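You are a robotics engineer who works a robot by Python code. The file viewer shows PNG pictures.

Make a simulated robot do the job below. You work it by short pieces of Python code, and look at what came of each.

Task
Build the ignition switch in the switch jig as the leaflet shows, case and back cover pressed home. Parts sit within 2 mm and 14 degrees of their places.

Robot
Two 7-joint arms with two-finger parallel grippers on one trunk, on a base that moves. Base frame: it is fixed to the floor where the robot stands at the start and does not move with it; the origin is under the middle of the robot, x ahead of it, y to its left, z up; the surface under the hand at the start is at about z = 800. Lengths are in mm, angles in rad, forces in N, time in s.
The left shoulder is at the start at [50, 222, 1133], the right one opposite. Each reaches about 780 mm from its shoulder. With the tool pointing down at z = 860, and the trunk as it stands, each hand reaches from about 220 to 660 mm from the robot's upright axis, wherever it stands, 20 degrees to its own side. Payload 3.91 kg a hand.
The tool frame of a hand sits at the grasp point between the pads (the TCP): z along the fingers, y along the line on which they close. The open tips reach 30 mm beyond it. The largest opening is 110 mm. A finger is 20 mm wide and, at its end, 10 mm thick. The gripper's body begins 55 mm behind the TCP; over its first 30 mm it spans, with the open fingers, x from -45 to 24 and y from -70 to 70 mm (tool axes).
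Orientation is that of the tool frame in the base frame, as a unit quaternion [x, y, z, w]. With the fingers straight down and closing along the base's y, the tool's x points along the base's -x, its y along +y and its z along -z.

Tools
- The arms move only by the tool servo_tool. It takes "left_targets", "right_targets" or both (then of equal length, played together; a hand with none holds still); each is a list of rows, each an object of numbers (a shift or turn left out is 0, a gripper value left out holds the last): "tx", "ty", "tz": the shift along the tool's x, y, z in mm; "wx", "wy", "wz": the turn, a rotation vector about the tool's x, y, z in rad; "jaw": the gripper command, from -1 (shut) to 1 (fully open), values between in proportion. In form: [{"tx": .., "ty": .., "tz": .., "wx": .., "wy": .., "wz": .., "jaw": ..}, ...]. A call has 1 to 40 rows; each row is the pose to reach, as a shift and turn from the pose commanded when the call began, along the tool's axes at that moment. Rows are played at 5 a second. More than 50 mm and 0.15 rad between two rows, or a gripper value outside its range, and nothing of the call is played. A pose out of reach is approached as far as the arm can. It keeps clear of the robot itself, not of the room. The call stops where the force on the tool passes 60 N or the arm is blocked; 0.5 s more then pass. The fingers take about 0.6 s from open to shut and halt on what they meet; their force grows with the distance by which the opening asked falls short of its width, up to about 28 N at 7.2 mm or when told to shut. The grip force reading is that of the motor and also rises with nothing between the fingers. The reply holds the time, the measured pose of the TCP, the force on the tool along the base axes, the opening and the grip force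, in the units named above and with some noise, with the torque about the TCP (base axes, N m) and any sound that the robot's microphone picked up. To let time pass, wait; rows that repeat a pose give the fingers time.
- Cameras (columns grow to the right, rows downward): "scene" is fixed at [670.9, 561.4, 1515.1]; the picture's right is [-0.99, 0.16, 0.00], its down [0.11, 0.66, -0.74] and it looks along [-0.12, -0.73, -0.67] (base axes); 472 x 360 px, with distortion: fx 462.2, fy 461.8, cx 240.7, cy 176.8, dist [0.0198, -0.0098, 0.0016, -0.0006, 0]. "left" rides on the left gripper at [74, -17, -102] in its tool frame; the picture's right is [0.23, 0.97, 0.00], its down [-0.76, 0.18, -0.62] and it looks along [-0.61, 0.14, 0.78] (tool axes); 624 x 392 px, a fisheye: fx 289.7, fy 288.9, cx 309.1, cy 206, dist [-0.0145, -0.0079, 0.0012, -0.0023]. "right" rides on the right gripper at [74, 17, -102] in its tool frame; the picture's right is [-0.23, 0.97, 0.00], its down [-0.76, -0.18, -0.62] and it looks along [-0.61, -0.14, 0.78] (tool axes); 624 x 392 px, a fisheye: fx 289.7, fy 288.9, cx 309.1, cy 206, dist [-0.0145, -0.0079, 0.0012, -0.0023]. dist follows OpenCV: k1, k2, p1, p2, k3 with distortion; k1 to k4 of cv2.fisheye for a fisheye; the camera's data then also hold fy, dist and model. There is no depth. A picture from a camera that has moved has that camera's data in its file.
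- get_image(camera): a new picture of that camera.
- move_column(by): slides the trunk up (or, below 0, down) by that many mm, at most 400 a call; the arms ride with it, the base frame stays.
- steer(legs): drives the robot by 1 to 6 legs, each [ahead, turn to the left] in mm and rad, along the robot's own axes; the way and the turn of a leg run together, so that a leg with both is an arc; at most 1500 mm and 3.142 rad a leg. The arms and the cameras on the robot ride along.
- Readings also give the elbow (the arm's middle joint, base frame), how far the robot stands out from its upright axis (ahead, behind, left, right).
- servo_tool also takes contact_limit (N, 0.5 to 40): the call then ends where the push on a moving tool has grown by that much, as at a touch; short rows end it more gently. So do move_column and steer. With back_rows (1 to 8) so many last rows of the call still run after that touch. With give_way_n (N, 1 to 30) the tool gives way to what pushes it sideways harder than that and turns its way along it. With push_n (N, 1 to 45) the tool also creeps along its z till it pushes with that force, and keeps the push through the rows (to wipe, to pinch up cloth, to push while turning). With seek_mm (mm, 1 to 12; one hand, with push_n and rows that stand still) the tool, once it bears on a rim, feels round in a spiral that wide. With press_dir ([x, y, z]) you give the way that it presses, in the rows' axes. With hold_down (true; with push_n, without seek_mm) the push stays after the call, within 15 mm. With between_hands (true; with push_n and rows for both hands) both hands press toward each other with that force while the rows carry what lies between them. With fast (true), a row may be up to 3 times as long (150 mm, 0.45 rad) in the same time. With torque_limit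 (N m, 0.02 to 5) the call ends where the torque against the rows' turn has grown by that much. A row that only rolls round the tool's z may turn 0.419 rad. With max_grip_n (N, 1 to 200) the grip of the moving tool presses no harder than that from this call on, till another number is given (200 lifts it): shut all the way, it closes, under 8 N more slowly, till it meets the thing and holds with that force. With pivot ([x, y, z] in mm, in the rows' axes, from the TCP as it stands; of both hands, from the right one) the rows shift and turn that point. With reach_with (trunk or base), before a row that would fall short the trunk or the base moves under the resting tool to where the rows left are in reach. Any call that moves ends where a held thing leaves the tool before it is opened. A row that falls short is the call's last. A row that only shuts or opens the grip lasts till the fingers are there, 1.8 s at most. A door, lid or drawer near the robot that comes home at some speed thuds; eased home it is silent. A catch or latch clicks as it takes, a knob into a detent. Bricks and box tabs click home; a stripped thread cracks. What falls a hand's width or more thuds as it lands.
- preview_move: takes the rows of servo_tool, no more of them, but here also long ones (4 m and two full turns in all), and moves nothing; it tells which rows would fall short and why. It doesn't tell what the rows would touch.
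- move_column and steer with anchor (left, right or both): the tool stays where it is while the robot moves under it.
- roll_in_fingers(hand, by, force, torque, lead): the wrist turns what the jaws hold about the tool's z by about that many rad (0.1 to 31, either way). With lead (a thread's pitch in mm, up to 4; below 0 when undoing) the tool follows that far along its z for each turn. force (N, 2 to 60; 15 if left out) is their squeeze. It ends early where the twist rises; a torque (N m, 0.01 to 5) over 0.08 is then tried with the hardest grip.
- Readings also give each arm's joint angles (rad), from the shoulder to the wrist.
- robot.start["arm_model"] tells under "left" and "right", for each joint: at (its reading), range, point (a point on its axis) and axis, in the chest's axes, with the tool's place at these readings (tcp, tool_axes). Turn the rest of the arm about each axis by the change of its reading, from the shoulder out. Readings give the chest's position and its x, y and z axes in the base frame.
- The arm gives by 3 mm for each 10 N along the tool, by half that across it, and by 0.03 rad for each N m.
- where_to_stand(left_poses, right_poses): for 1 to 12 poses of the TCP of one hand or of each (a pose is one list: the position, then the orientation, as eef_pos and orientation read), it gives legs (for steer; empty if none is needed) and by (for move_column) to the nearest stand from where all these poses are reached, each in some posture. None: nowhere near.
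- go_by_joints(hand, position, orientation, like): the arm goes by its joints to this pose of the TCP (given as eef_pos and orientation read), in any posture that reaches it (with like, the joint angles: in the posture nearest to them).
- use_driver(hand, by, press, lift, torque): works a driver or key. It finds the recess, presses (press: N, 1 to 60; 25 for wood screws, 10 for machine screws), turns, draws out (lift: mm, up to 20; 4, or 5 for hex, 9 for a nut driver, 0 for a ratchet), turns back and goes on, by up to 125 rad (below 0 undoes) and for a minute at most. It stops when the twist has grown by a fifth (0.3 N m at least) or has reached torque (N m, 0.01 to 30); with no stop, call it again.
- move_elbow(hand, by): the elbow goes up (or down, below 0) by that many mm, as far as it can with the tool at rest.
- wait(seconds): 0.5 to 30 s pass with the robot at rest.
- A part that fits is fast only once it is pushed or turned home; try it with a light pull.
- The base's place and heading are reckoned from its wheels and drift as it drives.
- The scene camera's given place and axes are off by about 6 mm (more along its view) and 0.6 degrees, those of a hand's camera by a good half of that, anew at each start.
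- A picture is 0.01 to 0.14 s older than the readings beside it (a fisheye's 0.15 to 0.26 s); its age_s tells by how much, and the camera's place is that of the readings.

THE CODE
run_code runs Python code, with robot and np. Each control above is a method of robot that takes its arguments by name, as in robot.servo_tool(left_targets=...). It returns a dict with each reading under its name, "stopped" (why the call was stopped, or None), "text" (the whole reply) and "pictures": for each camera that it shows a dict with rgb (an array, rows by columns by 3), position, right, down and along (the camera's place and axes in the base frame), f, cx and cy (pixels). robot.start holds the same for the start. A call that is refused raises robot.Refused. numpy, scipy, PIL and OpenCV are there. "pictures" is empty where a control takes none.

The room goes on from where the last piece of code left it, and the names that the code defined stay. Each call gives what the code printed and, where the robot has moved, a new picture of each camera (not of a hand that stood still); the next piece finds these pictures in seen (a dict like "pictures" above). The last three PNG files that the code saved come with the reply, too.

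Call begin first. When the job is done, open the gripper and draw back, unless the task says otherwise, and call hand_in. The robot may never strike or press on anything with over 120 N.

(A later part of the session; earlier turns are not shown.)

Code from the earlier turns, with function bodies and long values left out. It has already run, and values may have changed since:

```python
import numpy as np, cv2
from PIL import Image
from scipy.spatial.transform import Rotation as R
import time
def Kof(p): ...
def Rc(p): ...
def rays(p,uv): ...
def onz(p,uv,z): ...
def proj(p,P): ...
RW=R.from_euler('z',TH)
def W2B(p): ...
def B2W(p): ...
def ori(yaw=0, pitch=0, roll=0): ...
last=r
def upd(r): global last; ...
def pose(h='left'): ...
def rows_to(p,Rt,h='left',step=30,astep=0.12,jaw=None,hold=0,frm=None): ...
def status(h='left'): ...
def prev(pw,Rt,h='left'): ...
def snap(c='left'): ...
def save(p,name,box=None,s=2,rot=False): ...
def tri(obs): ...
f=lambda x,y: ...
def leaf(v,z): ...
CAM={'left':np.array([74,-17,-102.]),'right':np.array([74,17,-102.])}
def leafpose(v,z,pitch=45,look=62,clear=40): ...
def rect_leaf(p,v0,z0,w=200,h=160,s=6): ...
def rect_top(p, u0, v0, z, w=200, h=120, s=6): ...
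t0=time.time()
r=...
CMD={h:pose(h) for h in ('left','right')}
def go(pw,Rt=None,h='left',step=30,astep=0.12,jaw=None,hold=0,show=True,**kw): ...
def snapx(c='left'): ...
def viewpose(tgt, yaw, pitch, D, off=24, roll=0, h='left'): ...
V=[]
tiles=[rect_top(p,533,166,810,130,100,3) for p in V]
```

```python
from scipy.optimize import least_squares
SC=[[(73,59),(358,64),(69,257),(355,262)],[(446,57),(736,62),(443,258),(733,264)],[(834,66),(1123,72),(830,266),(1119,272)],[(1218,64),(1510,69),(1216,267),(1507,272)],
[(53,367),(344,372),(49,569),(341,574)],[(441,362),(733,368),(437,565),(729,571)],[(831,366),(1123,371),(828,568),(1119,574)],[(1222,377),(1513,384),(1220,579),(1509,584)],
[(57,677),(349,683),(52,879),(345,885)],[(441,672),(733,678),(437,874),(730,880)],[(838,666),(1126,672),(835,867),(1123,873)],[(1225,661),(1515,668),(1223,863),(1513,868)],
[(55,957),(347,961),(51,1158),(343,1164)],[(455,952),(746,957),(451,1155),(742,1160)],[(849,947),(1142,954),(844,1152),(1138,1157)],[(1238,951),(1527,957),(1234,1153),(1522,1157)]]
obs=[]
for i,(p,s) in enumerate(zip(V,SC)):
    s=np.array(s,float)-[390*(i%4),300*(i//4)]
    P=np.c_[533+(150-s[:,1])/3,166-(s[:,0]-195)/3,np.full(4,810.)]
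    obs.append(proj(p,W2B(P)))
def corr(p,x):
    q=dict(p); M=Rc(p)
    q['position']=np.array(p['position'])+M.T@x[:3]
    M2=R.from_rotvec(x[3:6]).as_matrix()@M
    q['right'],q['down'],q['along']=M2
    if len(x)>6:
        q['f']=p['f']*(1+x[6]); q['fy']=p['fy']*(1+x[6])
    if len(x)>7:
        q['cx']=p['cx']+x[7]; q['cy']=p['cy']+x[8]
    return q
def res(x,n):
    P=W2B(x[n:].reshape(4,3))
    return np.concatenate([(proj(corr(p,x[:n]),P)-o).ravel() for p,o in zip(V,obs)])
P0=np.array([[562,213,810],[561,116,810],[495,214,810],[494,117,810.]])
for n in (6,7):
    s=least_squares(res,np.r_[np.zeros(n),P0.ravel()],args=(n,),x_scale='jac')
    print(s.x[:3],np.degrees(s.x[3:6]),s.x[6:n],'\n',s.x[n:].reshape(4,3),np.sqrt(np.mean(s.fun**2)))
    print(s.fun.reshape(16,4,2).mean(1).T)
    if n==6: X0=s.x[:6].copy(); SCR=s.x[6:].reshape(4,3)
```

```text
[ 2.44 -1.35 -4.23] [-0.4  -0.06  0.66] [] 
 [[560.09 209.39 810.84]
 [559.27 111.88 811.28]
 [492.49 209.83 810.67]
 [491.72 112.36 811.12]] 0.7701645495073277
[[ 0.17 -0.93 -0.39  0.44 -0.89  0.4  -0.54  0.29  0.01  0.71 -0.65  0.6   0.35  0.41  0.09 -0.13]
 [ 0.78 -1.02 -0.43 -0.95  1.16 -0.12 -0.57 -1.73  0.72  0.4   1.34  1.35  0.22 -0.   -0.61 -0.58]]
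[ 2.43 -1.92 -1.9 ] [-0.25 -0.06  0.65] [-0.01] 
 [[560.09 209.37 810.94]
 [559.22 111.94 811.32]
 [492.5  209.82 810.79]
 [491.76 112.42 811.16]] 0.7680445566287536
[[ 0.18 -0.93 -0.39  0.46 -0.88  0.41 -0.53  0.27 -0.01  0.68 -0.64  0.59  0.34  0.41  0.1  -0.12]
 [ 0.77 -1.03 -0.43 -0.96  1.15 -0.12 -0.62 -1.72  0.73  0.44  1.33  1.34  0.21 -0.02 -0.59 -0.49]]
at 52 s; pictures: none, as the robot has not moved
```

```python
from scipy.ndimage import map_coordinates, gaussian_filter1d
def shift(p,t):
    q=dict(p); q['position']=np.array(p['position'])+W2B(t); return q
def pw(p,P): return proj(p,W2B(np.array(P,float).reshape(-1,3)))
def camW(p): return B2W(p['position'])
def circ(c,r,z,n=48,a0=0,a1=360):
    a=np.radians(np.linspace(a0,a1,n,endpoint=False)); 
    return np.c_[c[0]+r*np.cos(a),c[1]+r*np.sin(a),np.full(n,float(z))],np.c_[np.cos(a),np.sin(a),np.zeros(n)]
def rect(c,a,b,yaw,z,na=6,nb=10,m=0.85):
    # half sizes a (along yaw from +u), b
    y=np.radians(yaw); e1=np.array([np.cos(y),np.sin(y),0]); e2=np.array([-np.sin(y),np.cos(y),0]); c=np.array([c[0],c[1],z],float)
    P=[];N=[]
    for s in(1,-1):
        for t in np.linspace(-m,m,nb): P.append(c+s*a*e1+t*b*e2);N.append(s*e1)
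        for t in np.linspace(-m,m,na): P.append(c+s*b*e2+t*a*e1);N.append(s*e2)
    return np.array(P),np.array(N)
MASKOPEN=np.zeros((392,624),np.uint8)
cv2.fillPoly(MASKOPEN,[np.array([(0,392),(60,300),(80,255),(95,222),(112,216),(157,156),(172,154),(190,131),(208,132),(208,168),(168,243),(300,258),(415,275),(390,205),(404,176),(420,178),(435,210),(450,222),(472,280),(490,282),(520,392)])],1)
def meas(p,P,N,r=2.5,wv=None,pol=0,T=None,mask=None,thr=3):
    # edges along picture normals; N outward normal; pol=+1: brighter outside (in wv), -1: darker outside
    img=p['rgb'].astype(np.float32)
    if T is None: T=np.cross(np.array([0,0,1.]),N)
    a=pw(p,P); t=pw(p,P+0.2*T)-a; t/=np.linalg.norm(t,axis=1)[:,None]+1e-12
    n=np.c_[t[:,1],-t[:,0]]; sg=np.sign(((pw(p,P+0.2*N)-a)*n).sum(1)); n*=sg[:,None]
    s=np.arange(-r-1.5,r+1.51,0.2); k=np.array([-1,-.5,0,.5,1.])
    g=a[:,None,None,:]+s[None,:,None,None]*n[:,None,None,:]+k[None,None,:,None]*t[:,None,None,:]
    prof=np.stack([map_coordinates(img[...,c],[g[...,1],g[...,0]],order=1,mode='nearest').mean(2) for c in range(3)],-1)
    d=gaussian_filter1d(prof,2.5,axis=1,order=1)/0.2
    if wv is None and pol==0: G=np.linalg.norm(d,axis=2)/1.73
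    else:
        w=np.array(wv if wv is not None else [1/3,1/3,1/3.]); G=d@w
        G=np.abs(G) if pol==0 else G*pol
    Gw=G*np.exp(-0.5*(s/(1.2*r))**2)*(np.abs(s)<=r)
    i=np.clip(Gw.argmax(1),1,len(s)-2); ar=np.arange(len(a))
    for _ in range(3):
        i=np.clip(i+(G[ar,i+1]>G[ar,i])*1-(G[ar,i-1]>G[ar,i])*1,1,len(s)-2)
    y0,y1,y2=G[ar,i-1],G[ar,i],G[ar,i+1]
    off=s[i]+0.2*np.clip(0.5*(y0-y2)/np.minimum(y0-2*y1+y2,-1e-6),-1,1)
    ok=(y1>thr)&(np.abs(off)<r)&(a[:,0]>4)&(a[:,0]<620)&(a[:,1]>4)&(a[:,1]<388)&(np.hypot(a[:,0]-309,a[:,1]-206)<300)
    if mask is not None:
        ok&=mask[np.clip(a[:,1].round().astype(int),0,391),np.clip(a[:,0].round().astype(int),0,623)]==0
    return a+off[:,None]*n,n,ok
def efit(fun,x0,rs=(3,2,1.5),prior=None,fs=0.3,verbose=True):
    # fun(x)-> list of (pic,P,N,opts)
    x=np.array(x0,float)
    for r in rs:
        M=[]
        for p,P,N,o in fun(x):
            o=dict(o); vis=o.pop('vis',None)
            q,n,ok=meas(p,P,N,r,**o)
            if vis is not None: ok=ok&vis
            M.append((q,n,ok))
        def rf(x):
            L=[(((pw(p,P)-q)*n).sum(1))[ok] for (p,P,N,o),(q,n,ok) in zip(fun(x),M)]
            if prior is not None: L.append(prior(x))
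            return np.concatenate(L)
        s=least_squares(rf,x,loss='soft_l1',f_scale=fs,x_scale='jac',max_nfev=25); x=s.x
    if verbose: print('n',len(s.fun),'median |res|',np.median(np.abs(s.fun)).round(3))
    return x,M
def overlay(p,curves,ctr,half=50,s=7,M=None,gain=1.0):
    c=pw(p,ctr)[0]; x0,y0=int(c[0]-half),int(c[1]-half)
    im=Image.fromarray(np.clip(255*(p['rgb']/255.)**(1/gain),0,255).astype(np.uint8)).crop((x0,y0,x0+2*half,y0+2*half)).resize((2*half*s,2*half*s),Image.BICUBIC)
    im=np.array(im); cols=[(0,255,0),(255,0,255),(0,255,255),(255,255,0),(255,0,0),(80,120,255)]
    for j,P in enumerate(curves):
        for q in pw(p,P):
            cv2.circle(im,(int(round((q[0]-x0+.5)*s-.5)),int(round((q[1]-y0+.5)*s-.5))),1,cols[j%6],-1)
    return im
def grid(tiles,nc,name):
    tiles=list(tiles)
    while len(tiles)%nc: tiles.append(np.zeros_like(tiles[0]))
    Image.fromarray(np.vstack([np.hstack(tiles[i:i+nc]) for i in range(0,len(tiles),nc)])).save(name)
def jigcurves(g,p):
    cu,cv_,yaw,a,b,z,lu,la,lb,ru,rv,rr,rz=g
    y=np.radians(yaw)
    P,N=rect((cu,cv_),a,b,yaw,z,8,12)
    vis=((camW(p)-P)*N).sum(1)<0
    L=[(p,P,N,dict(wv=[1,0,-1],pol=1,vis=vis,mask=MASKOPEN))]
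    P,N=rect((cu+lu*np.cos(y),cv_+lu*np.sin(y)),la,lb,yaw,z+0.2,3,14)
    L.append((p,P,N,dict(pol=-1,mask=MASKOPEN)))
    P,N=circ((ru,rv),rr,rz,40); L.append((p,P,N,dict(pol=-1,mask=MASKOPEN)))
    return L
g0=[525.9,160.9,-0.4,39,54,810,-32,5.3,27.5,526,161,19.5,826]
T0=np.zeros((16,3))
def fun(x):
    L=[]
    for i,p in enumerate(V): L+=jigcurves(x[6:19],shift(corr(p,x[:6]),x[19+3*i:22+3*i]))
    return L
t0=time.time()
x,M=efit(fun,np.r_[X0,g0,T0.ravel()],rs=(4,2,1.5),prior=lambda x:0.25*x[19:]/0.5)
print(time.time()-t0)
print(x[:3],np.degrees(x[3:6]),x[6:19]); print(x[19:].reshape(16,3).T)
xj=x
```

```text
n 1723 median |res| 0.128
26.89693331718445
[ 1.28 -4.87 -3.09] [ 0.34 -0.33  0.64] [525.96 160.91  -0.4   39.36  54.14 809.38 -31.6    5.06  27.82 526.11 160.96  19.63 824.85]
[[ 0.7   0.36  0.26 -0.32  0.45 -0.4   1.02  0.88 -0.73 -0.68  0.95 -0.86 -0.04 -0.09 -0.19 -1.45]
 [ 0.38 -0.78  0.02 -0.38  0.63  0.35 -0.6  -0.76  0.11 -0.46  0.96  0.27  0.16  0.44  0.05 -0.68]
 [ 2.78  0.1  -0.27 -0.64  0.46 -0.51 -1.02 -0.4  -0.51 -0.74  0.68  1.31  0.19  0.25 -0.21  0.97]]
at 52 s; pictures: none, as the robot has not moved
```

```python
tl=[]
for i in [0,1,3,5,8,14]:
    q=shift(corr(V[i],x[:6]),x[19+3*i:22+3*i])
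    tl.append(overlay(q,[c[1] for c in jigcurves(x[6:19],q)],[526,161,812],half=100,s=3))
grid(tl,3,'u1.png')
print([ (round(p['age_s'],2)) for p in V])
```

```text
[0.25, 0.25, 0.24, 0.25, 0.23, 0.26, 0.25, 0.24, 0.24, 0.23, 0.26, 0.25, 0.24, 0.23, 0.23, 0.26]
at 52 s; pictures: u1.png
```

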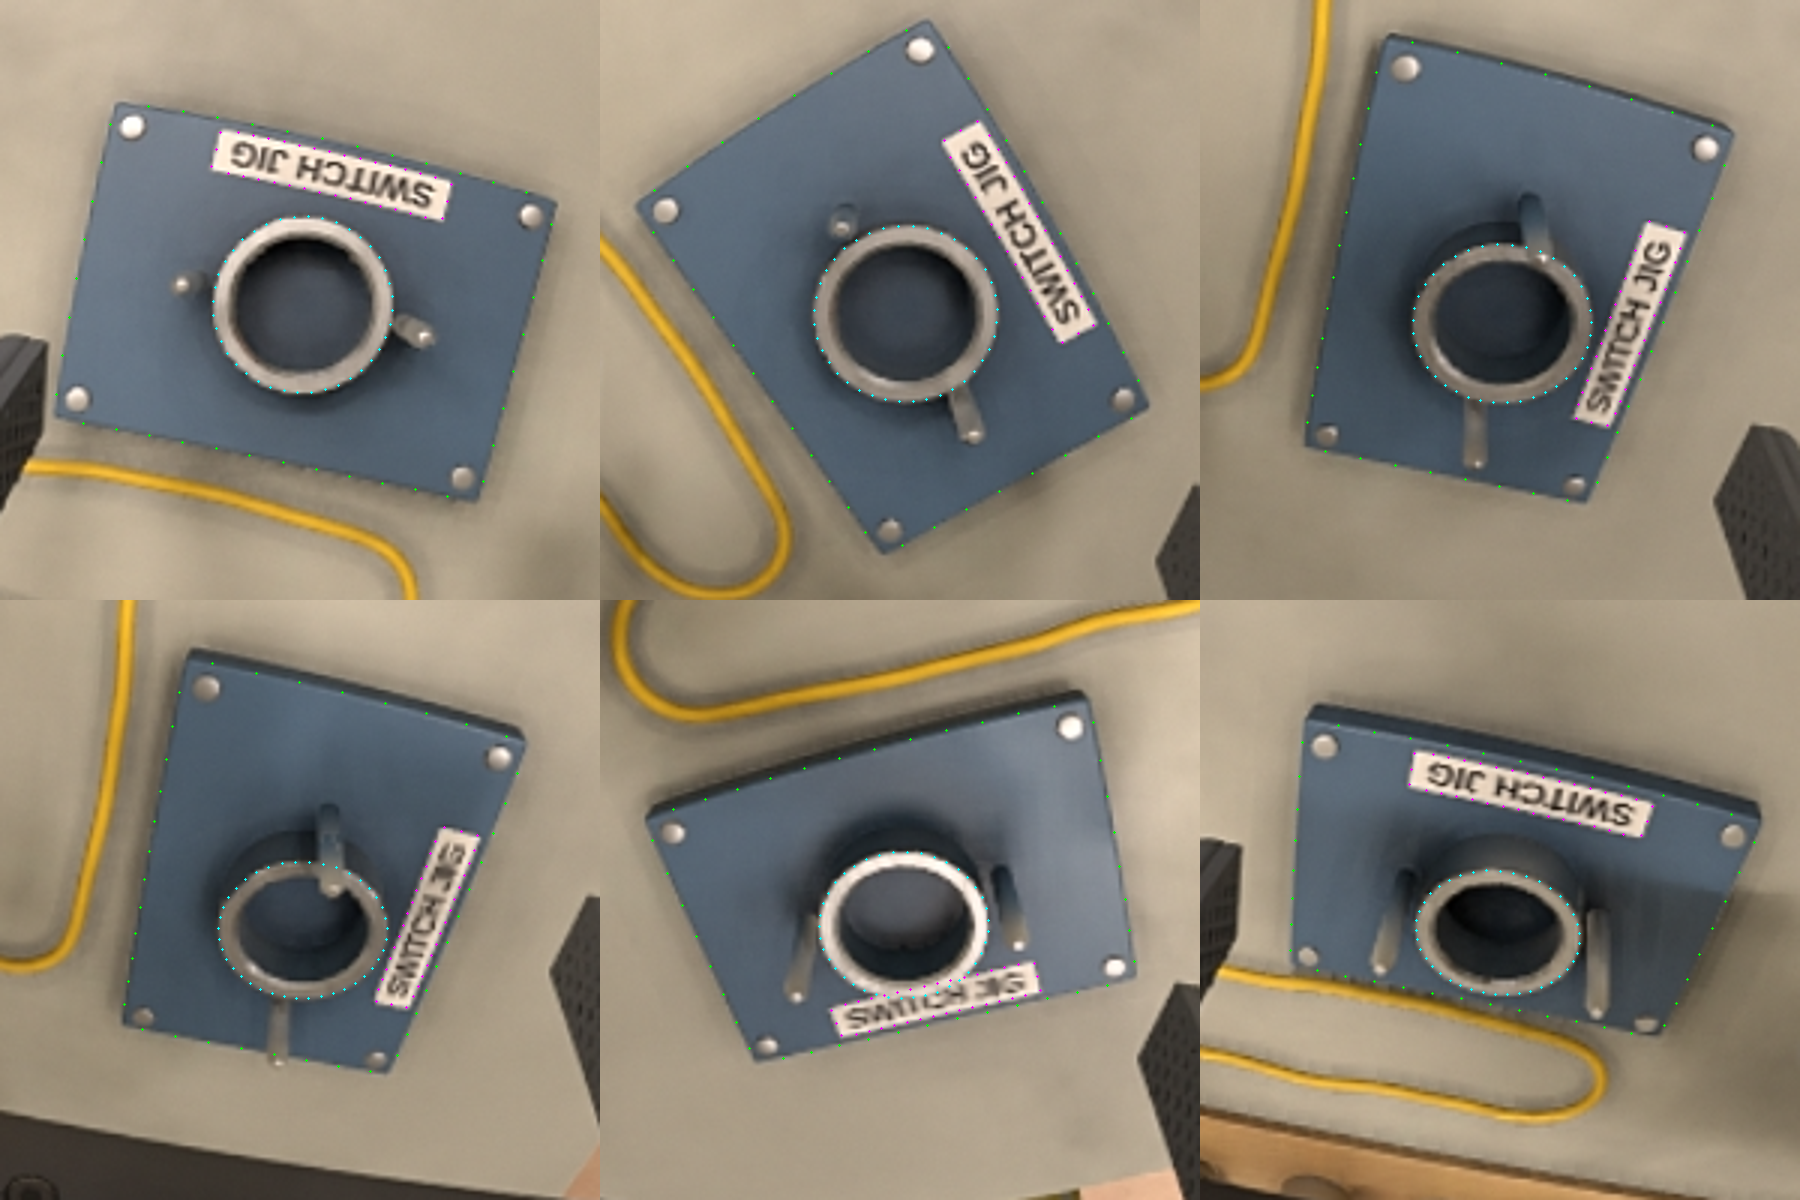

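```python
def locjig(p,g=None,X=None,verbose=False):
    g=G if g is None else g; X=XC if X is None else X
    q=corr(p,X)
    t,M=efit(lambda t:jigcurves(g,shift(q,t)),np.zeros(3),rs=(4,2,1.5),prior=lambda t:0.1*t,verbose=verbose)
    return t
G=xj[6:19]; XC=xj[:6]
for yaw,pitch,D in [(0,-20,200),(90,0,200)]:
    t,Rt,low=viewpose([535,172,815],yaw,pitch,D); print(t)
    go(t,Rt,hold=2)
    ps=[snapx()]
    for k in range(3):
        upd(robot.wait(seconds=0.7)); status(); ps.append(snapx())
    for p in ps: print(camW(p),locjig(p))
```

```text
[555.75 172.06 892.64]
left W [557.62 171.22 892.3 ] yaw/roll/pitch [ -0.37   0.28 -20.02] F [-0.03 -0.22  0.  ] M [ 0.   -0.01 -0.02] open 109.9 grip 0.1 stop: None t 53.0
left W [556.48 171.78 892.8 ] yaw/roll/pitch [ -0.47   0.16 -19.89] F [-0.47  0.16  0.2 ] M [ 0.01 -0.02  0.03] open 109.9 grip 0.0 stop: None t 53.7
left W [556.48 171.78 892.8 ] yaw/roll/pitch [ -0.47   0.16 -19.89] F [-0.13 -0.25  0.4 ] M [-0.01  0.07  0.01] open 109.9 grip 0.0 stop: None t 54.4
left W [556.48 171.78 892.8 ] yaw/roll/pitch [ -0.47   0.16 -19.89] F [ 0.06  0.44 -0.4 ] M [0.   0.02 0.  ] open 109.9 grip 0.0 stop: None t 55.1
[ 522.95  155.1  1011.8 ] [ 0.56 -0.15  2.89]
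[ 522.23  154.12 1013.1 ] [0.17 0.4  0.3 ]
[ 522.23  154.12 1013.1 ] [0.24 0.38 0.41]
[ 522.23  154.12 1013.  ] [0.24 0.4  0.51]
[534.94 164.94 895.05]
left W [536.8  165.99 894.  ] yaw/roll/pitch [89.82 -0.09 -0.07] F [0.16 0.16 0.6 ] M [ 0.02 -0.    0.04] open 109.9 grip 0.1 stop: None t 58.7
left W [536.64 166.15 894.  ] yaw/roll/pitch [89.66 -0.25 -0.04] F [-0.73 -0.03 -0.4 ] M [-0.05 -0.01  0.01] open 109.9 grip 0.1 stop: None t 59.4
left W [536.64 166.15 894.  ] yaw/roll/pitch [89.82 -0.25 -0.04] F [0.06 0.13 0.4 ] M [-0.01 -0.03 -0.01] open 109.9 grip 0.1 stop: None t 60.1
left W [536.64 166.15 894.  ] yaw/roll/pitch [89.66 -0.25 -0.04] F [-0.22 -0.6   0.7 ] M [-0.01  0.04  0.  ] open 109.9 grip 0.0 stop: None t 60.8
[553.1   92.24 996.2 ] [ 0.66 -0.52 -0.1 ]
[552.72  92.43 996.1 ] [ 0.71 -0.81  0.19]
[552.82  92.46 996.2 ] [ 0.66 -0.81  0.07]
[552.82  92.46 996.2 ] [ 0.64 -0.83  0.07]
at 61 s; pictures: scene, left
```

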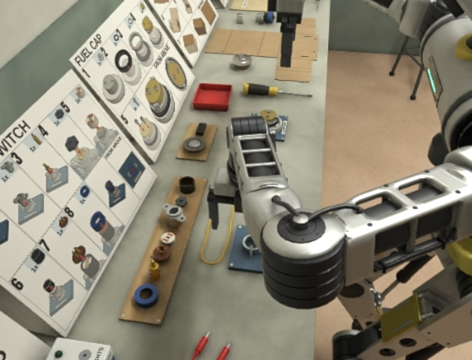

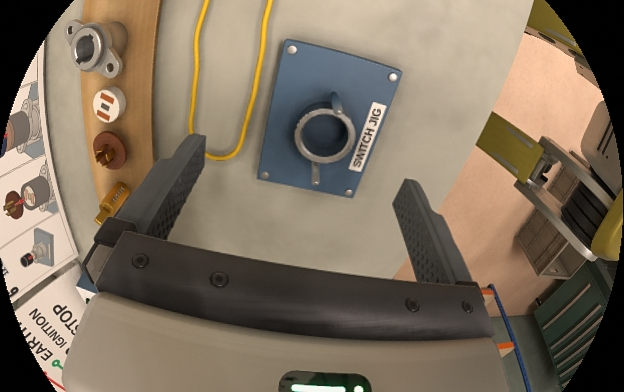

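```python
def look(c='left',w=1.0):
    upd(robot.wait(seconds=w)); p=snapx(c); p['joints']=last[c+'_joint angles']; p['cmd']=CMD[c]; p['open']=last[c+'_opening']; return p
V=[]
for yaw,pitch,D,off,roll in [(90,0,200,24,0),(90,12,215,20,0),(90,0,205,38,0),(90,-15,270,30,0),(90,-25,210,36,0),(135,-15,200,24,0),(170,0,205,24,0),(150,10,215,30,0),(120,0,230,12,0),(90,-10,215,25,18),(90,-10,215,25,-18),(60,5,215,30,0),(45,-15,215,15,0),(20,0,200,24,0),(0,10,220,30,0),(0,-15,270,15,0),(-10,-20,200,24,0),(0,0,205,30,0),(45,0,205,30,0),(90,0,205,30,0)]:
    t,Rt,low=viewpose([526,161,815],yaw,pitch,D,off,roll)
    if low<858: t[2]+=858-low
    go(t,Rt,hold=1,show=False)
    V.append(look())
n=len(V)
x,M=efit(fun,np.r_[X0,G,np.zeros(3*n)],rs=(4,2,1.5),prior=lambda x:0.25*x[19:]/0.5)
print(x[:3],np.degrees(x[3:6]),x[6:19]); print(x[19:].reshape(n,3).T)
print(np.array([B2W(p['tcp']-p['cmd'][0]) for p in V]).T)
xj=x
```

```text
n 2085 median |res| 0.131
[ 0.88 -3.31 -7.13] [ 0.28 -0.41  0.63] [525.67 161.03  -0.4   39.91  54.98 810.29 -32.07   5.14  28.28 525.82 161.09  19.96 826.03]
[[-0.33 -0.49  0.12 -0.74  0.01 -0.09  0.05  1.44  1.39  0.39  1.35 -0.63  0.16  1.32  0.12 -0.31 -0.25 -0.3  -0.65 -0.09]
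 [ 0.44  0.59  0.18  0.27  0.24 -0.36 -0.66 -0.25  0.33  0.1  -1.15 -1.1   0.28 -0.42 -1.43  0.1   0.17  0.05  0.06  1.  ]
 [ 1.39  0.2   0.3  -0.28 -1.26 -0.08  0.25  0.34  0.53 -0.05  0.01 -0.33  0.47 -0.62  0.04 -0.36  0.09 -0.12 -0.78  0.09]]
[[ 2.1   3.28  2.37  0.87  0.7   3.04  2.31  1.33  1.8   1.44  1.34  1.73  1.29  2.07  1.45  0.77  0.27  1.61  0.75  1.07]
 [ 0.76 -0.47  0.52  0.03  1.3   0.87  0.24  0.37  0.82  0.81  1.1   0.27  0.13  1.32  1.27  0.52  1.01  0.48  0.19 -0.12]
 [-1.05 -0.48 -1.5  -1.51 -0.35  0.25  0.56 -0.19 -0.56 -0.24  0.26 -0.31 -0.95 -0.55 -0.03  0.81 -0.54 -0.13 -0.93 -0.23]]
at 109 s; pictures: scene, left
```

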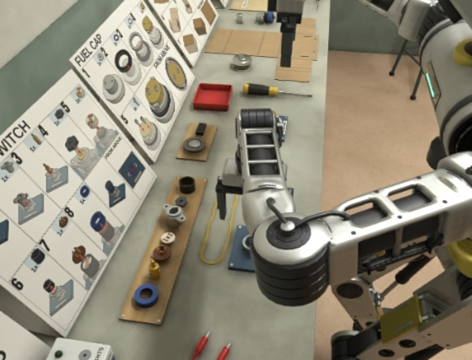

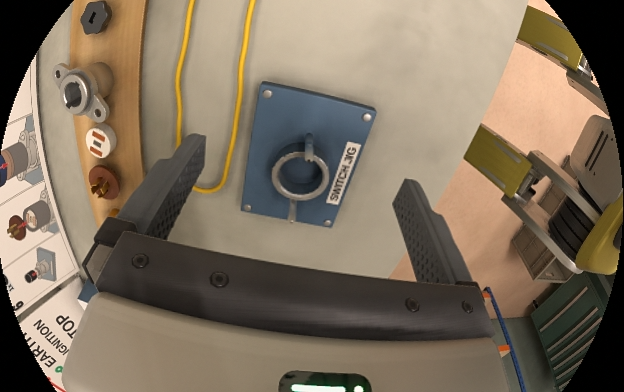

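```python
G=xj[6:19].copy(); XC=xj[:6].copy()
def toolcam(X,h='left',p=None):
    # camera pose in tool frame (from given data), corrected
    p=p or V[-1]; Rm=p['R'].as_matrix()
    q=dict(p); q['position']=Rm.T@(np.array(p['position'])-p['tcp'])
    for k in('right','down','along'): q[k]=Rm.T@np.array(p[k])
    return q
A=np.array([np.r_[toolcam(0,p=p)['position'],toolcam(0,p=p)['right'],toolcam(0,p=p)['down'],toolcam(0,p=p)['along']] for p in V]); print(np.round(A.mean(0),4).tolist(),A.std(0))
TC=dict(V[-1]); m=A.mean(0); U,_,Vt=np.linalg.svd(m[3:].reshape(3,3)); Mm=U@Vt
TC['position']=m[:3]; TC['right'],TC['down'],TC['along']=Mm
print(corr(TC,XC)['position'])
def fing(o):
    P=[]
    for s in(1,-1):
        for z in (30,20,10,0,-10,-20):
            for x_ in(10,-10): P.append([x_,s*o/2,z])
        P+= [[10,s*(o/2+10),30],[-10,s*(o/2+10),30]]
    return np.array(P,float)
def drawtool(p,P,X,box,s=6,col=(0,255,0),im=None,gain=1.6):
    if im is None: im=np.array(Image.fromarray(np.clip(255*(p['rgb']/255.)**(1/gain),0,255).astype(np.uint8)).crop(box).resize(((box[2]-box[0])*s,(box[3]-box[1])*s),Image.BICUBIC))
    for q in proj(corr(TC,X),P): cv2.circle(im,(int(round((q[0]-box[0]+.5)*s-.5)),int(round((q[1]-box[1]+.5)*s-.5))),3,col,-1)
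    return im
p=V[17]
box=(130,110,470,260)
im=drawtool(p,fing(109.9),XC,box,5); im=drawtool(p,fing(109.9),np.zeros(6),box,5,(255,0,0),im)
Image.fromarray(im).save('u1.png')
FO={}
for j in (0,-1):
    go(B2W(CMD['left'][0])+[0,0,0],jaw=j,hold=4); p=look(); FO[j]=p
    im=drawtool(p,fing(p['open']),XC,(200,110,400,260),6); im=drawtool(p,fing(p['open']),np.zeros(6),(200,110,400,260),6,(255,0,0),im)
    Image.fromarray(im).save(f'u{2-j}.png')
```

```text
[73.6462, -16.9511, -101.6369, 0.227, 0.9739, -0.0005, -0.7617, 0.1772, -0.6232, -0.6068, 0.1418, 0.7821] [0.91 0.87 0.77 0.   0.   0.   0.   0.   0.   0.   0.   0.  ]
[  80.7   -17.69 -105.15]
left W [527.01 132.73 889.7 ] yaw/roll/pitch [89.66 -0.09 -0.07] F [ 0.   -0.32 -0.1 ] M [ 0.01  0.   -0.02] open 55.1 grip 0.1 stop: None t 110.4
left W [526.91 132.69 889.7 ] yaw/roll/pitch [89.66 -0.09 -0.07] F [ 0.44 -0.06  0.  ] M [-0.02  0.    0.  ] open 0.0 grip 19.5 stop: None t 113.0
at 114 s; pictures: scene, left, u1.png, u2.png, u3.png
```

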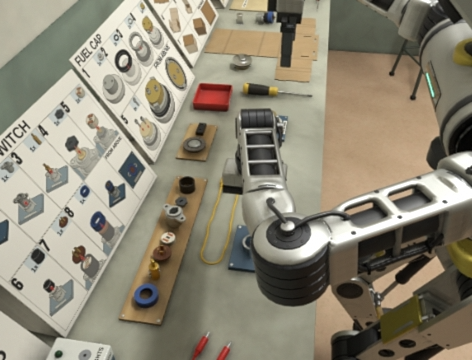

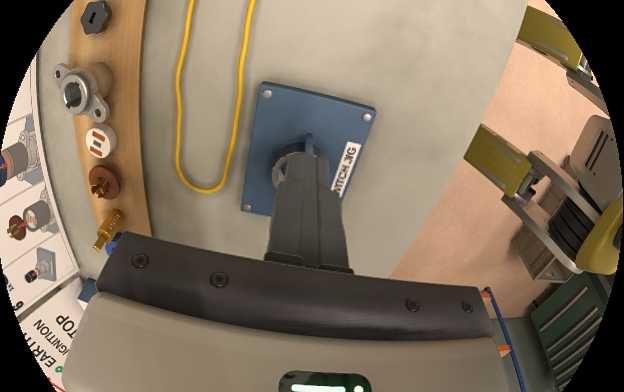

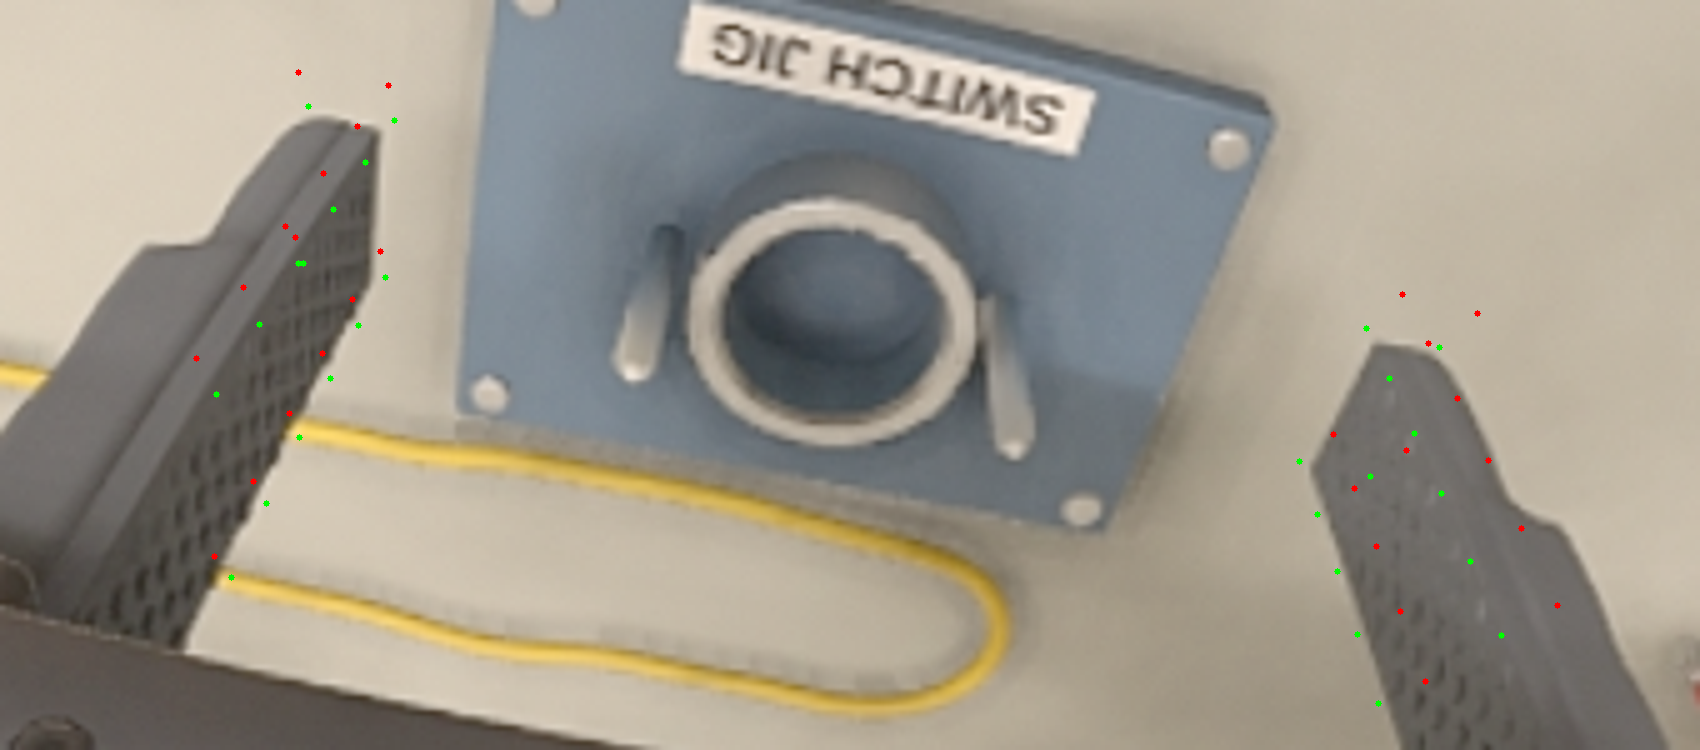

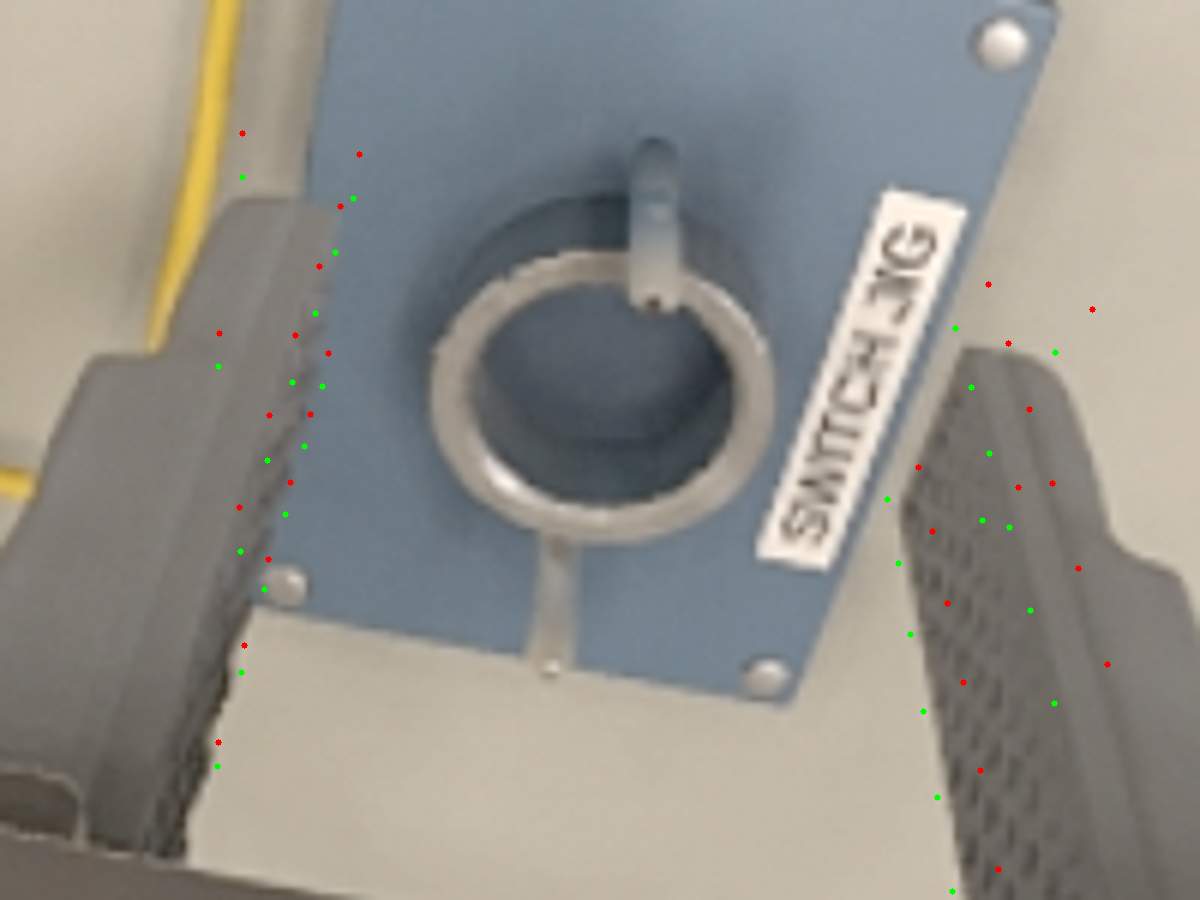

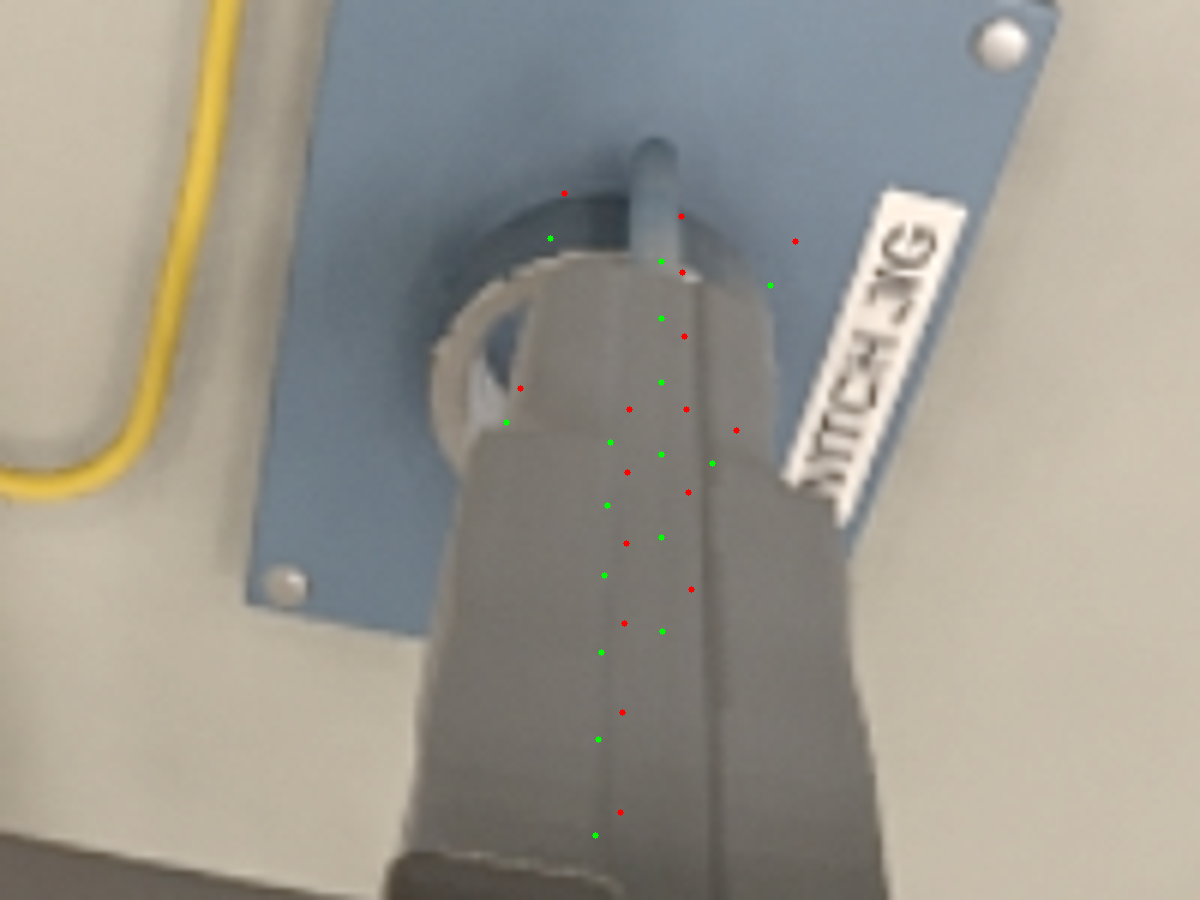

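```python
def fromtcp(p,tcp=None,Rm=None):
    tcp=p['tcp'] if tcp is None else tcp; Rm=(p['R'] if Rm is None else Rm)
    q=dict(p); q['position']=tcp+Rm.apply(TC['position'])
    for k in('right','down','along'): q[k]=Rm.apply(TC[k])
    return q
D1=np.array([B2W(fromtcp(p)['position']-p['position']) for p in V]); print(D1.T)
print(np.array([np.degrees(R.from_matrix(Rc(fromtcp(p)).T@Rc(p)).as_rotvec()) for p in V]).T)
Vorig=V
for name,VV in [('tcp',[fromtcp(p) for p in Vorig]),('cmd',[fromtcp(p,*p['cmd']) for p in Vorig])]:
    V=VV
    x,M=efit(fun,np.r_[XC,G,np.zeros(3*n)],rs=(4,2,1.5),prior=lambda x:0.25*x[19:]/0.5)
    print(name,x[:3],np.degrees(x[3:6]),x[6:19]); print(x[19:].reshape(n,3).T, x[19:].std())
    if name=='tcp': xt=x
    else: xc_=x
V=Vorig; print(xj[19:].std())
```

```text
[[-0.39  0.88  0.01 -1.64 -0.53  0.04 -0.75  0.24  0.21 -0.14  0.8   0.22  0.35  2.18  0.1  -0.86 -1.11  0.32 -1.46 -1.16]
 [ 0.85 -1.35 -0.36  0.21  1.37 -0.72 -1.11 -0.76 -0.58  0.74 -0.03 -0.98 -0.02  0.24 -2.18  0.46 -0.61 -0.74 -0.84 -0.07]
 [ 1.36  0.33 -0.64 -0.79 -0.92  0.64  1.14  0.33  0.81 -0.5   0.27 -0.3  -0.87 -0.35  0.81 -0.16 -0.7   0.04 -1.76  0.85]]
[[-0.1   0.19 -0.02 -0.08 -0.03  0.09 -0.07 -0.05  0.06  0.05 -0.02 -0.    0.13  0.04  0.07 -0.24 -0.08  0.18  0.03 -0.07]
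 [-0.06  0.12 -0.09 -0.09  0.1  -0.08  0.04  0.03 -0.3  -0.1   0.14  0.09 -0.    0.08 -0.04  0.1  -0.1  -0.03 -0.07  0.02]
 [ 0.21  0.02 -0.01 -0.02 -0.04  0.09 -0.    0.07  0.04 -0.04 -0.04  0.    0.02  0.01  0.09 -0.12 -0.03 -0.11  0.05 -0.12]]
n 2086 median |res| 0.135
tcp [ 1.02 -4.34 -5.86] [ 0.26 -0.4   0.64] [525.36 160.47  -0.39  39.77  54.8  809.37 -31.95   5.12  28.18 525.51 160.52  19.89 825.09]
[[-0.27 -1.11 -0.54 -0.01  0.5  -1.05  0.15  0.8  -0.28  0.09  0.35 -0.72 -0.02 -0.53 -0.06  0.83  0.82 -0.44  0.74  0.54]
 [-0.28  1.17  0.47  0.51 -0.56 -0.08  0.19  0.36 -0.05 -0.93 -0.9  -0.26 -0.34 -1.13 -0.26  0.34  0.26 -0.17  0.55  1.14]
 [ 0.25 -0.47  1.05  0.24 -0.57 -0.67 -0.8   0.23 -0.    0.31 -0.12  0.22  1.16 -0.1  -0.64 -0.43  0.64 -0.04  0.83 -0.47]] 0.5885825223088667
n 2085 median |res| 0.136
cmd [ 0.63 -4.64 -6.23] [ 0.26 -0.51  0.87] [523.61 159.65   0.14  39.78  54.8  809.8  -31.96   5.13  28.19 523.79 159.71  19.9  825.48]
[[ 0.21  0.59  0.65 -0.01 -0.5  -0.03  0.31  0.2  -0.06 -0.51 -0.41 -0.55 -0.06  0.13  0.03  0.34 -0.07 -0.2  -0.01 -0.04]
 [-0.02  0.27  0.46 -0.22  0.46  0.12 -0.56  0.04  0.23 -0.46  0.02 -0.48 -0.41 -0.05  0.07 -0.56  0.95 -0.5   0.24  0.49]
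 [-0.45 -0.57 -0.13 -1.02 -0.67 -0.27  0.14  0.59 -0.28  0.58  0.43  0.52  0.31 -0.19 -0.25  0.46  0.37  0.19  0.25 -0.36]] 0.3979778886484061
0.6159791538036906
at 114 s; pictures: none, as the robot has not moved
```

```python
def fitE(cm,ms,wr=300):
    c0=np.mean([c[0] for c in cm],0)
    def rf(e):
        Q=R.from_rotvec(e[3:])
        return np.concatenate([np.r_[Q.apply(c[0]-c0)+c0+e[:3]-m[0],wr*(Q*c[1]*m[1].inv()).as_rotvec()] for c,m in zip(cm,ms)])
    s=least_squares(rf,np.zeros(6)); e=s.x; Q=R.from_rotvec(e[3:])
    return (lambda c:(Q.apply(c[0]-c0)+c0+e[:3],Q*c[1])),e,s.fun.reshape(-1,6)
Ef,e,rr=fitE([p['cmd'] for p in V],[(p['tcp'],p['R']) for p in V])
print(e[:3],np.degrees(e[3:]),rr.std(0)[:3],np.degrees(rr.std(0)[3:]/300))
CMD['left']=Ef(CMD['left'])
for p in V: p['cmd']=Ef(p['cmd'])
Vorig=V; V=[fromtcp(p,*p['cmd']) for p in Vorig]
def fun2(x):
    L=[]
    for i,p in enumerate(V): L+=jigcurves(x[9:22],shift(corr(p,x[:9]),x[22+3*i:25+3*i]))
    return L
x,M=efit(fun,np.r_[XC,G,np.zeros(3*n)],rs=(4,2,1.5),prior=lambda x:0.25*x[19:]/0.4)
print(x[:3],np.degrees(x[3:6]),x[6:19]); print(x[19:].reshape(n,3).T, x[19:].std()); x6=x
x,M=efit(fun2,np.r_[x[:6],0,0,0,x[6:]],rs=(2,1.5),prior=lambda x:np.r_[0.25*x[22:]/0.4,0.25*x[6]/0.02,0.25*x[7:9]/3])
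print(x[:3],np.degrees(x[3:6]),x[6]*100,x[7:9],x[9:22]); print(x[22:].reshape(n,3).T, x[22:].std()); x9=x
print(corr(TC,x6[:6])['position'],corr(TC,x9[:9])['position'])
```

```text
[ 1.68  0.04 -0.38] [-0.03 -0.12 -0.25] [0.69 0.57 0.59] [0.15 0.13 0.15]
n 2084 median |res| 0.135
[ 0.58 -4.58 -6.19] [ 0.25 -0.52  0.85] [525.43 160.25  -0.13  39.79  54.8  809.36 -31.97   5.12  28.18 525.57 160.3   19.89 825.1 ]
[[ 0.2   0.6   0.64 -0.   -0.51 -0.03  0.29  0.21 -0.06 -0.52 -0.41 -0.55 -0.06  0.12  0.05  0.35 -0.09 -0.19 -0.01 -0.04]
 [-0.04  0.23  0.43 -0.22  0.46  0.12 -0.55  0.03  0.24 -0.46  0.04 -0.42 -0.42 -0.05  0.07 -0.59  0.94 -0.49  0.27  0.45]
 [-0.41 -0.52 -0.07 -0.93 -0.61 -0.24  0.16  0.65 -0.26  0.58  0.37  0.44  0.29 -0.22 -0.27  0.42  0.34  0.13  0.19 -0.3 ]] 0.3844727044247779
n 2087 median |res| 0.134
[ 0.58 -4.75 -5.85] [-0.05 -0.48  0.85] -0.20586736036919978 [-0.15 -1.73] [525.43 160.25  -0.13  39.82  54.85 809.36 -32.     5.13  28.2  525.57 160.29  19.91 825.07]
[[ 0.21  0.6   0.64 -0.02 -0.51 -0.04  0.29  0.2  -0.05 -0.51 -0.42 -0.55 -0.04  0.12  0.05  0.36 -0.09 -0.19 -0.01 -0.04]
 [-0.04  0.25  0.4  -0.23  0.44  0.12 -0.55  0.03  0.26 -0.46  0.05 -0.41 -0.42 -0.06  0.08 -0.59  0.94 -0.49  0.27  0.43]
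 [-0.4  -0.54 -0.08 -1.01 -0.58 -0.21  0.16  0.61 -0.25  0.59  0.36  0.41  0.31 -0.2  -0.29  0.37  0.38  0.14  0.18 -0.3 ]] 0.3849502391008028
[  81.02  -18.08 -103.62] [  80.95  -18.06 -103.25]
at 114 s; pictures: none, as the robot has not moved
```

```python
G=x6[6:19].copy(); XC=x6[:6].copy()
TCC={'left':corr(TC,XC)}
NK={'left':20,'right':1}; LASTM={'left':None,'right':None}
def cam_at(p,c,h='left'):
    q=dict(p); T=TCC[h]; q['position']=c[0]+c[1].apply(T['position'])
    for k in('right','down','along'): q[k]=c[1].apply(T[k])
    q['cmd']=c
    return q
def filt(h='left'):
    m=pose(h)
    if LASTM[h] is not None and np.linalg.norm(m[0]-LASTM[h])<0.35: return
    LASTM[h]=m[0]; NK[h]=min(NK[h]+1,25); g=1/NK[h]; c=CMD[h]
    CMD[h]=(c[0]+g*(m[0]-c[0]),R.from_rotvec(g*(m[1]*c[1].inv()).as_rotvec())*c[1])
def look(c='left',w=1.0,f=True):
    upd(robot.wait(seconds=w))
    if f: filt(c)
    p=snapx(c); p['open']=last[c+'_opening']
    return cam_at(p,CMD[c],c) if c in TCC else p
def go(pw_,Rt=None,h='left',step=30,astep=0.12,jaw=None,hold=0,show=True,**kw):
    if Rt is None: Rt=CMD[h][1]
    rows=rows_to(W2B(pw_),Rt,h,step,astep,jaw,hold,frm=CMD[h])
    r=upd(robot.servo_tool(**{h+'_targets':rows},**kw))
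    if r['stopped'] is None and not any(k in kw for k in('push_n','give_way_n')) and np.linalg.norm(pose(h)[0]-W2B(pw_))<12:
        CMD[h]=(W2B(pw_),Rt)
    else:
        CMD[h]=pose(h); NK[h]=1; LASTM[h]=CMD[h][0]; print('CMD reset;',r['stopped'])
    if show: status(h)
    for l in r['text'].split('\n'):
        if any(w in l.lower() for w in('sound','heard','click','thud','short','seek','crack')): print('  >>',l)
    return r
def here(h='left'): return B2W(CMD[h][0])
go([600,160,930],ori(90,0),jaw=1)
VB=[]
for tgt,yaw,pitch,D,off in [((690,275,820),90,-20,205,24),((690,185,820),90,-20,205,24),((690,100,820),90,-20,205,24),((690,25,820),90,-20,205,24),
                            ((690,40,820),45,5,225,28),((690,140,820),45,5,225,28),((690,260,820),45,5,225,28)]:
    t,Rt,low=viewpose(tgt,yaw,pitch,D,off)
    if low<875: t[2]+=875-low
    go(t,Rt,hold=1); VB.append(look())
grid([rect_top(p,692,160,806,380,80,4.5) for p in VB[:4]],1,'u1.png')
grid([rect_top(p,700,160,806,380,110,4.5) for p in VB[4:]],1,'u2.png')
```

```text
left W [598.84 157.25 931.2 ] yaw/roll/pitch [90.07  0.23 -0.12] F [-0.22 -0.29 -0.2 ] M [-0.01  0.02 -0.01] open 110.0 grip 0.1 stop: None t 115.1
left W [689.47 293.2  908.3 ] yaw/roll/pitch [ 89.82   0.13 -20.18] F [-0.28 -0.1   0.1 ] M [ 0.01  0.03 -0.03] open 110.0 grip 0.1 stop: None t 116.9
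left W [689.85 205.32 907.8 ] yaw/roll/pitch [ 89.85   0.12 -19.74] F [-0.6  -0.41  0.4 ] M [-0.01 -0.01  0.  ] open 110.0 grip 0.1 stop: None t 119.0
left W [689.02 120.41 906.3 ] yaw/roll/pitch [ 90.02   0.06 -19.81] F [ 0.25 -0.44  0.  ] M [ 0.04 -0.02  0.  ] open 110.0 grip 0.0 stop: None t 121.0
left W [690.5   45.57 907.2 ] yaw/roll/pitch [ 90.02   0.06 -19.81] F [-0.66 -0.54  0.5 ] M [-0.    0.03  0.  ] open 110.0 grip 0.1 stop: None t 123.3
left W [661.48  11.73 913.4 ] yaw/roll/pitch [45.   -0.03  5.17] F [-0.98  0.41  0.1 ] M [-0.01 -0.    0.01] open 110.0 grip 0.0 stop: None t 126.3
left W [662.93 112.36 913.3 ] yaw/roll/pitch [45.24 -0.13  5.04] F [ 0.44 -0.06  0.3 ] M [ 0.03 -0.03 -0.02] open 110.0 grip 0.1 stop: None t 128.6
left W [662.41 232.27 912.3 ] yaw/roll/pitch [45.25 -0.02  5.06] F [-0.32 -0.   -0.3 ] M [0.   0.   0.01] open 110.0 grip 0.0 stop: None t 131.1
at 132 s; pictures: scene, left, u1.png, u2.png
```

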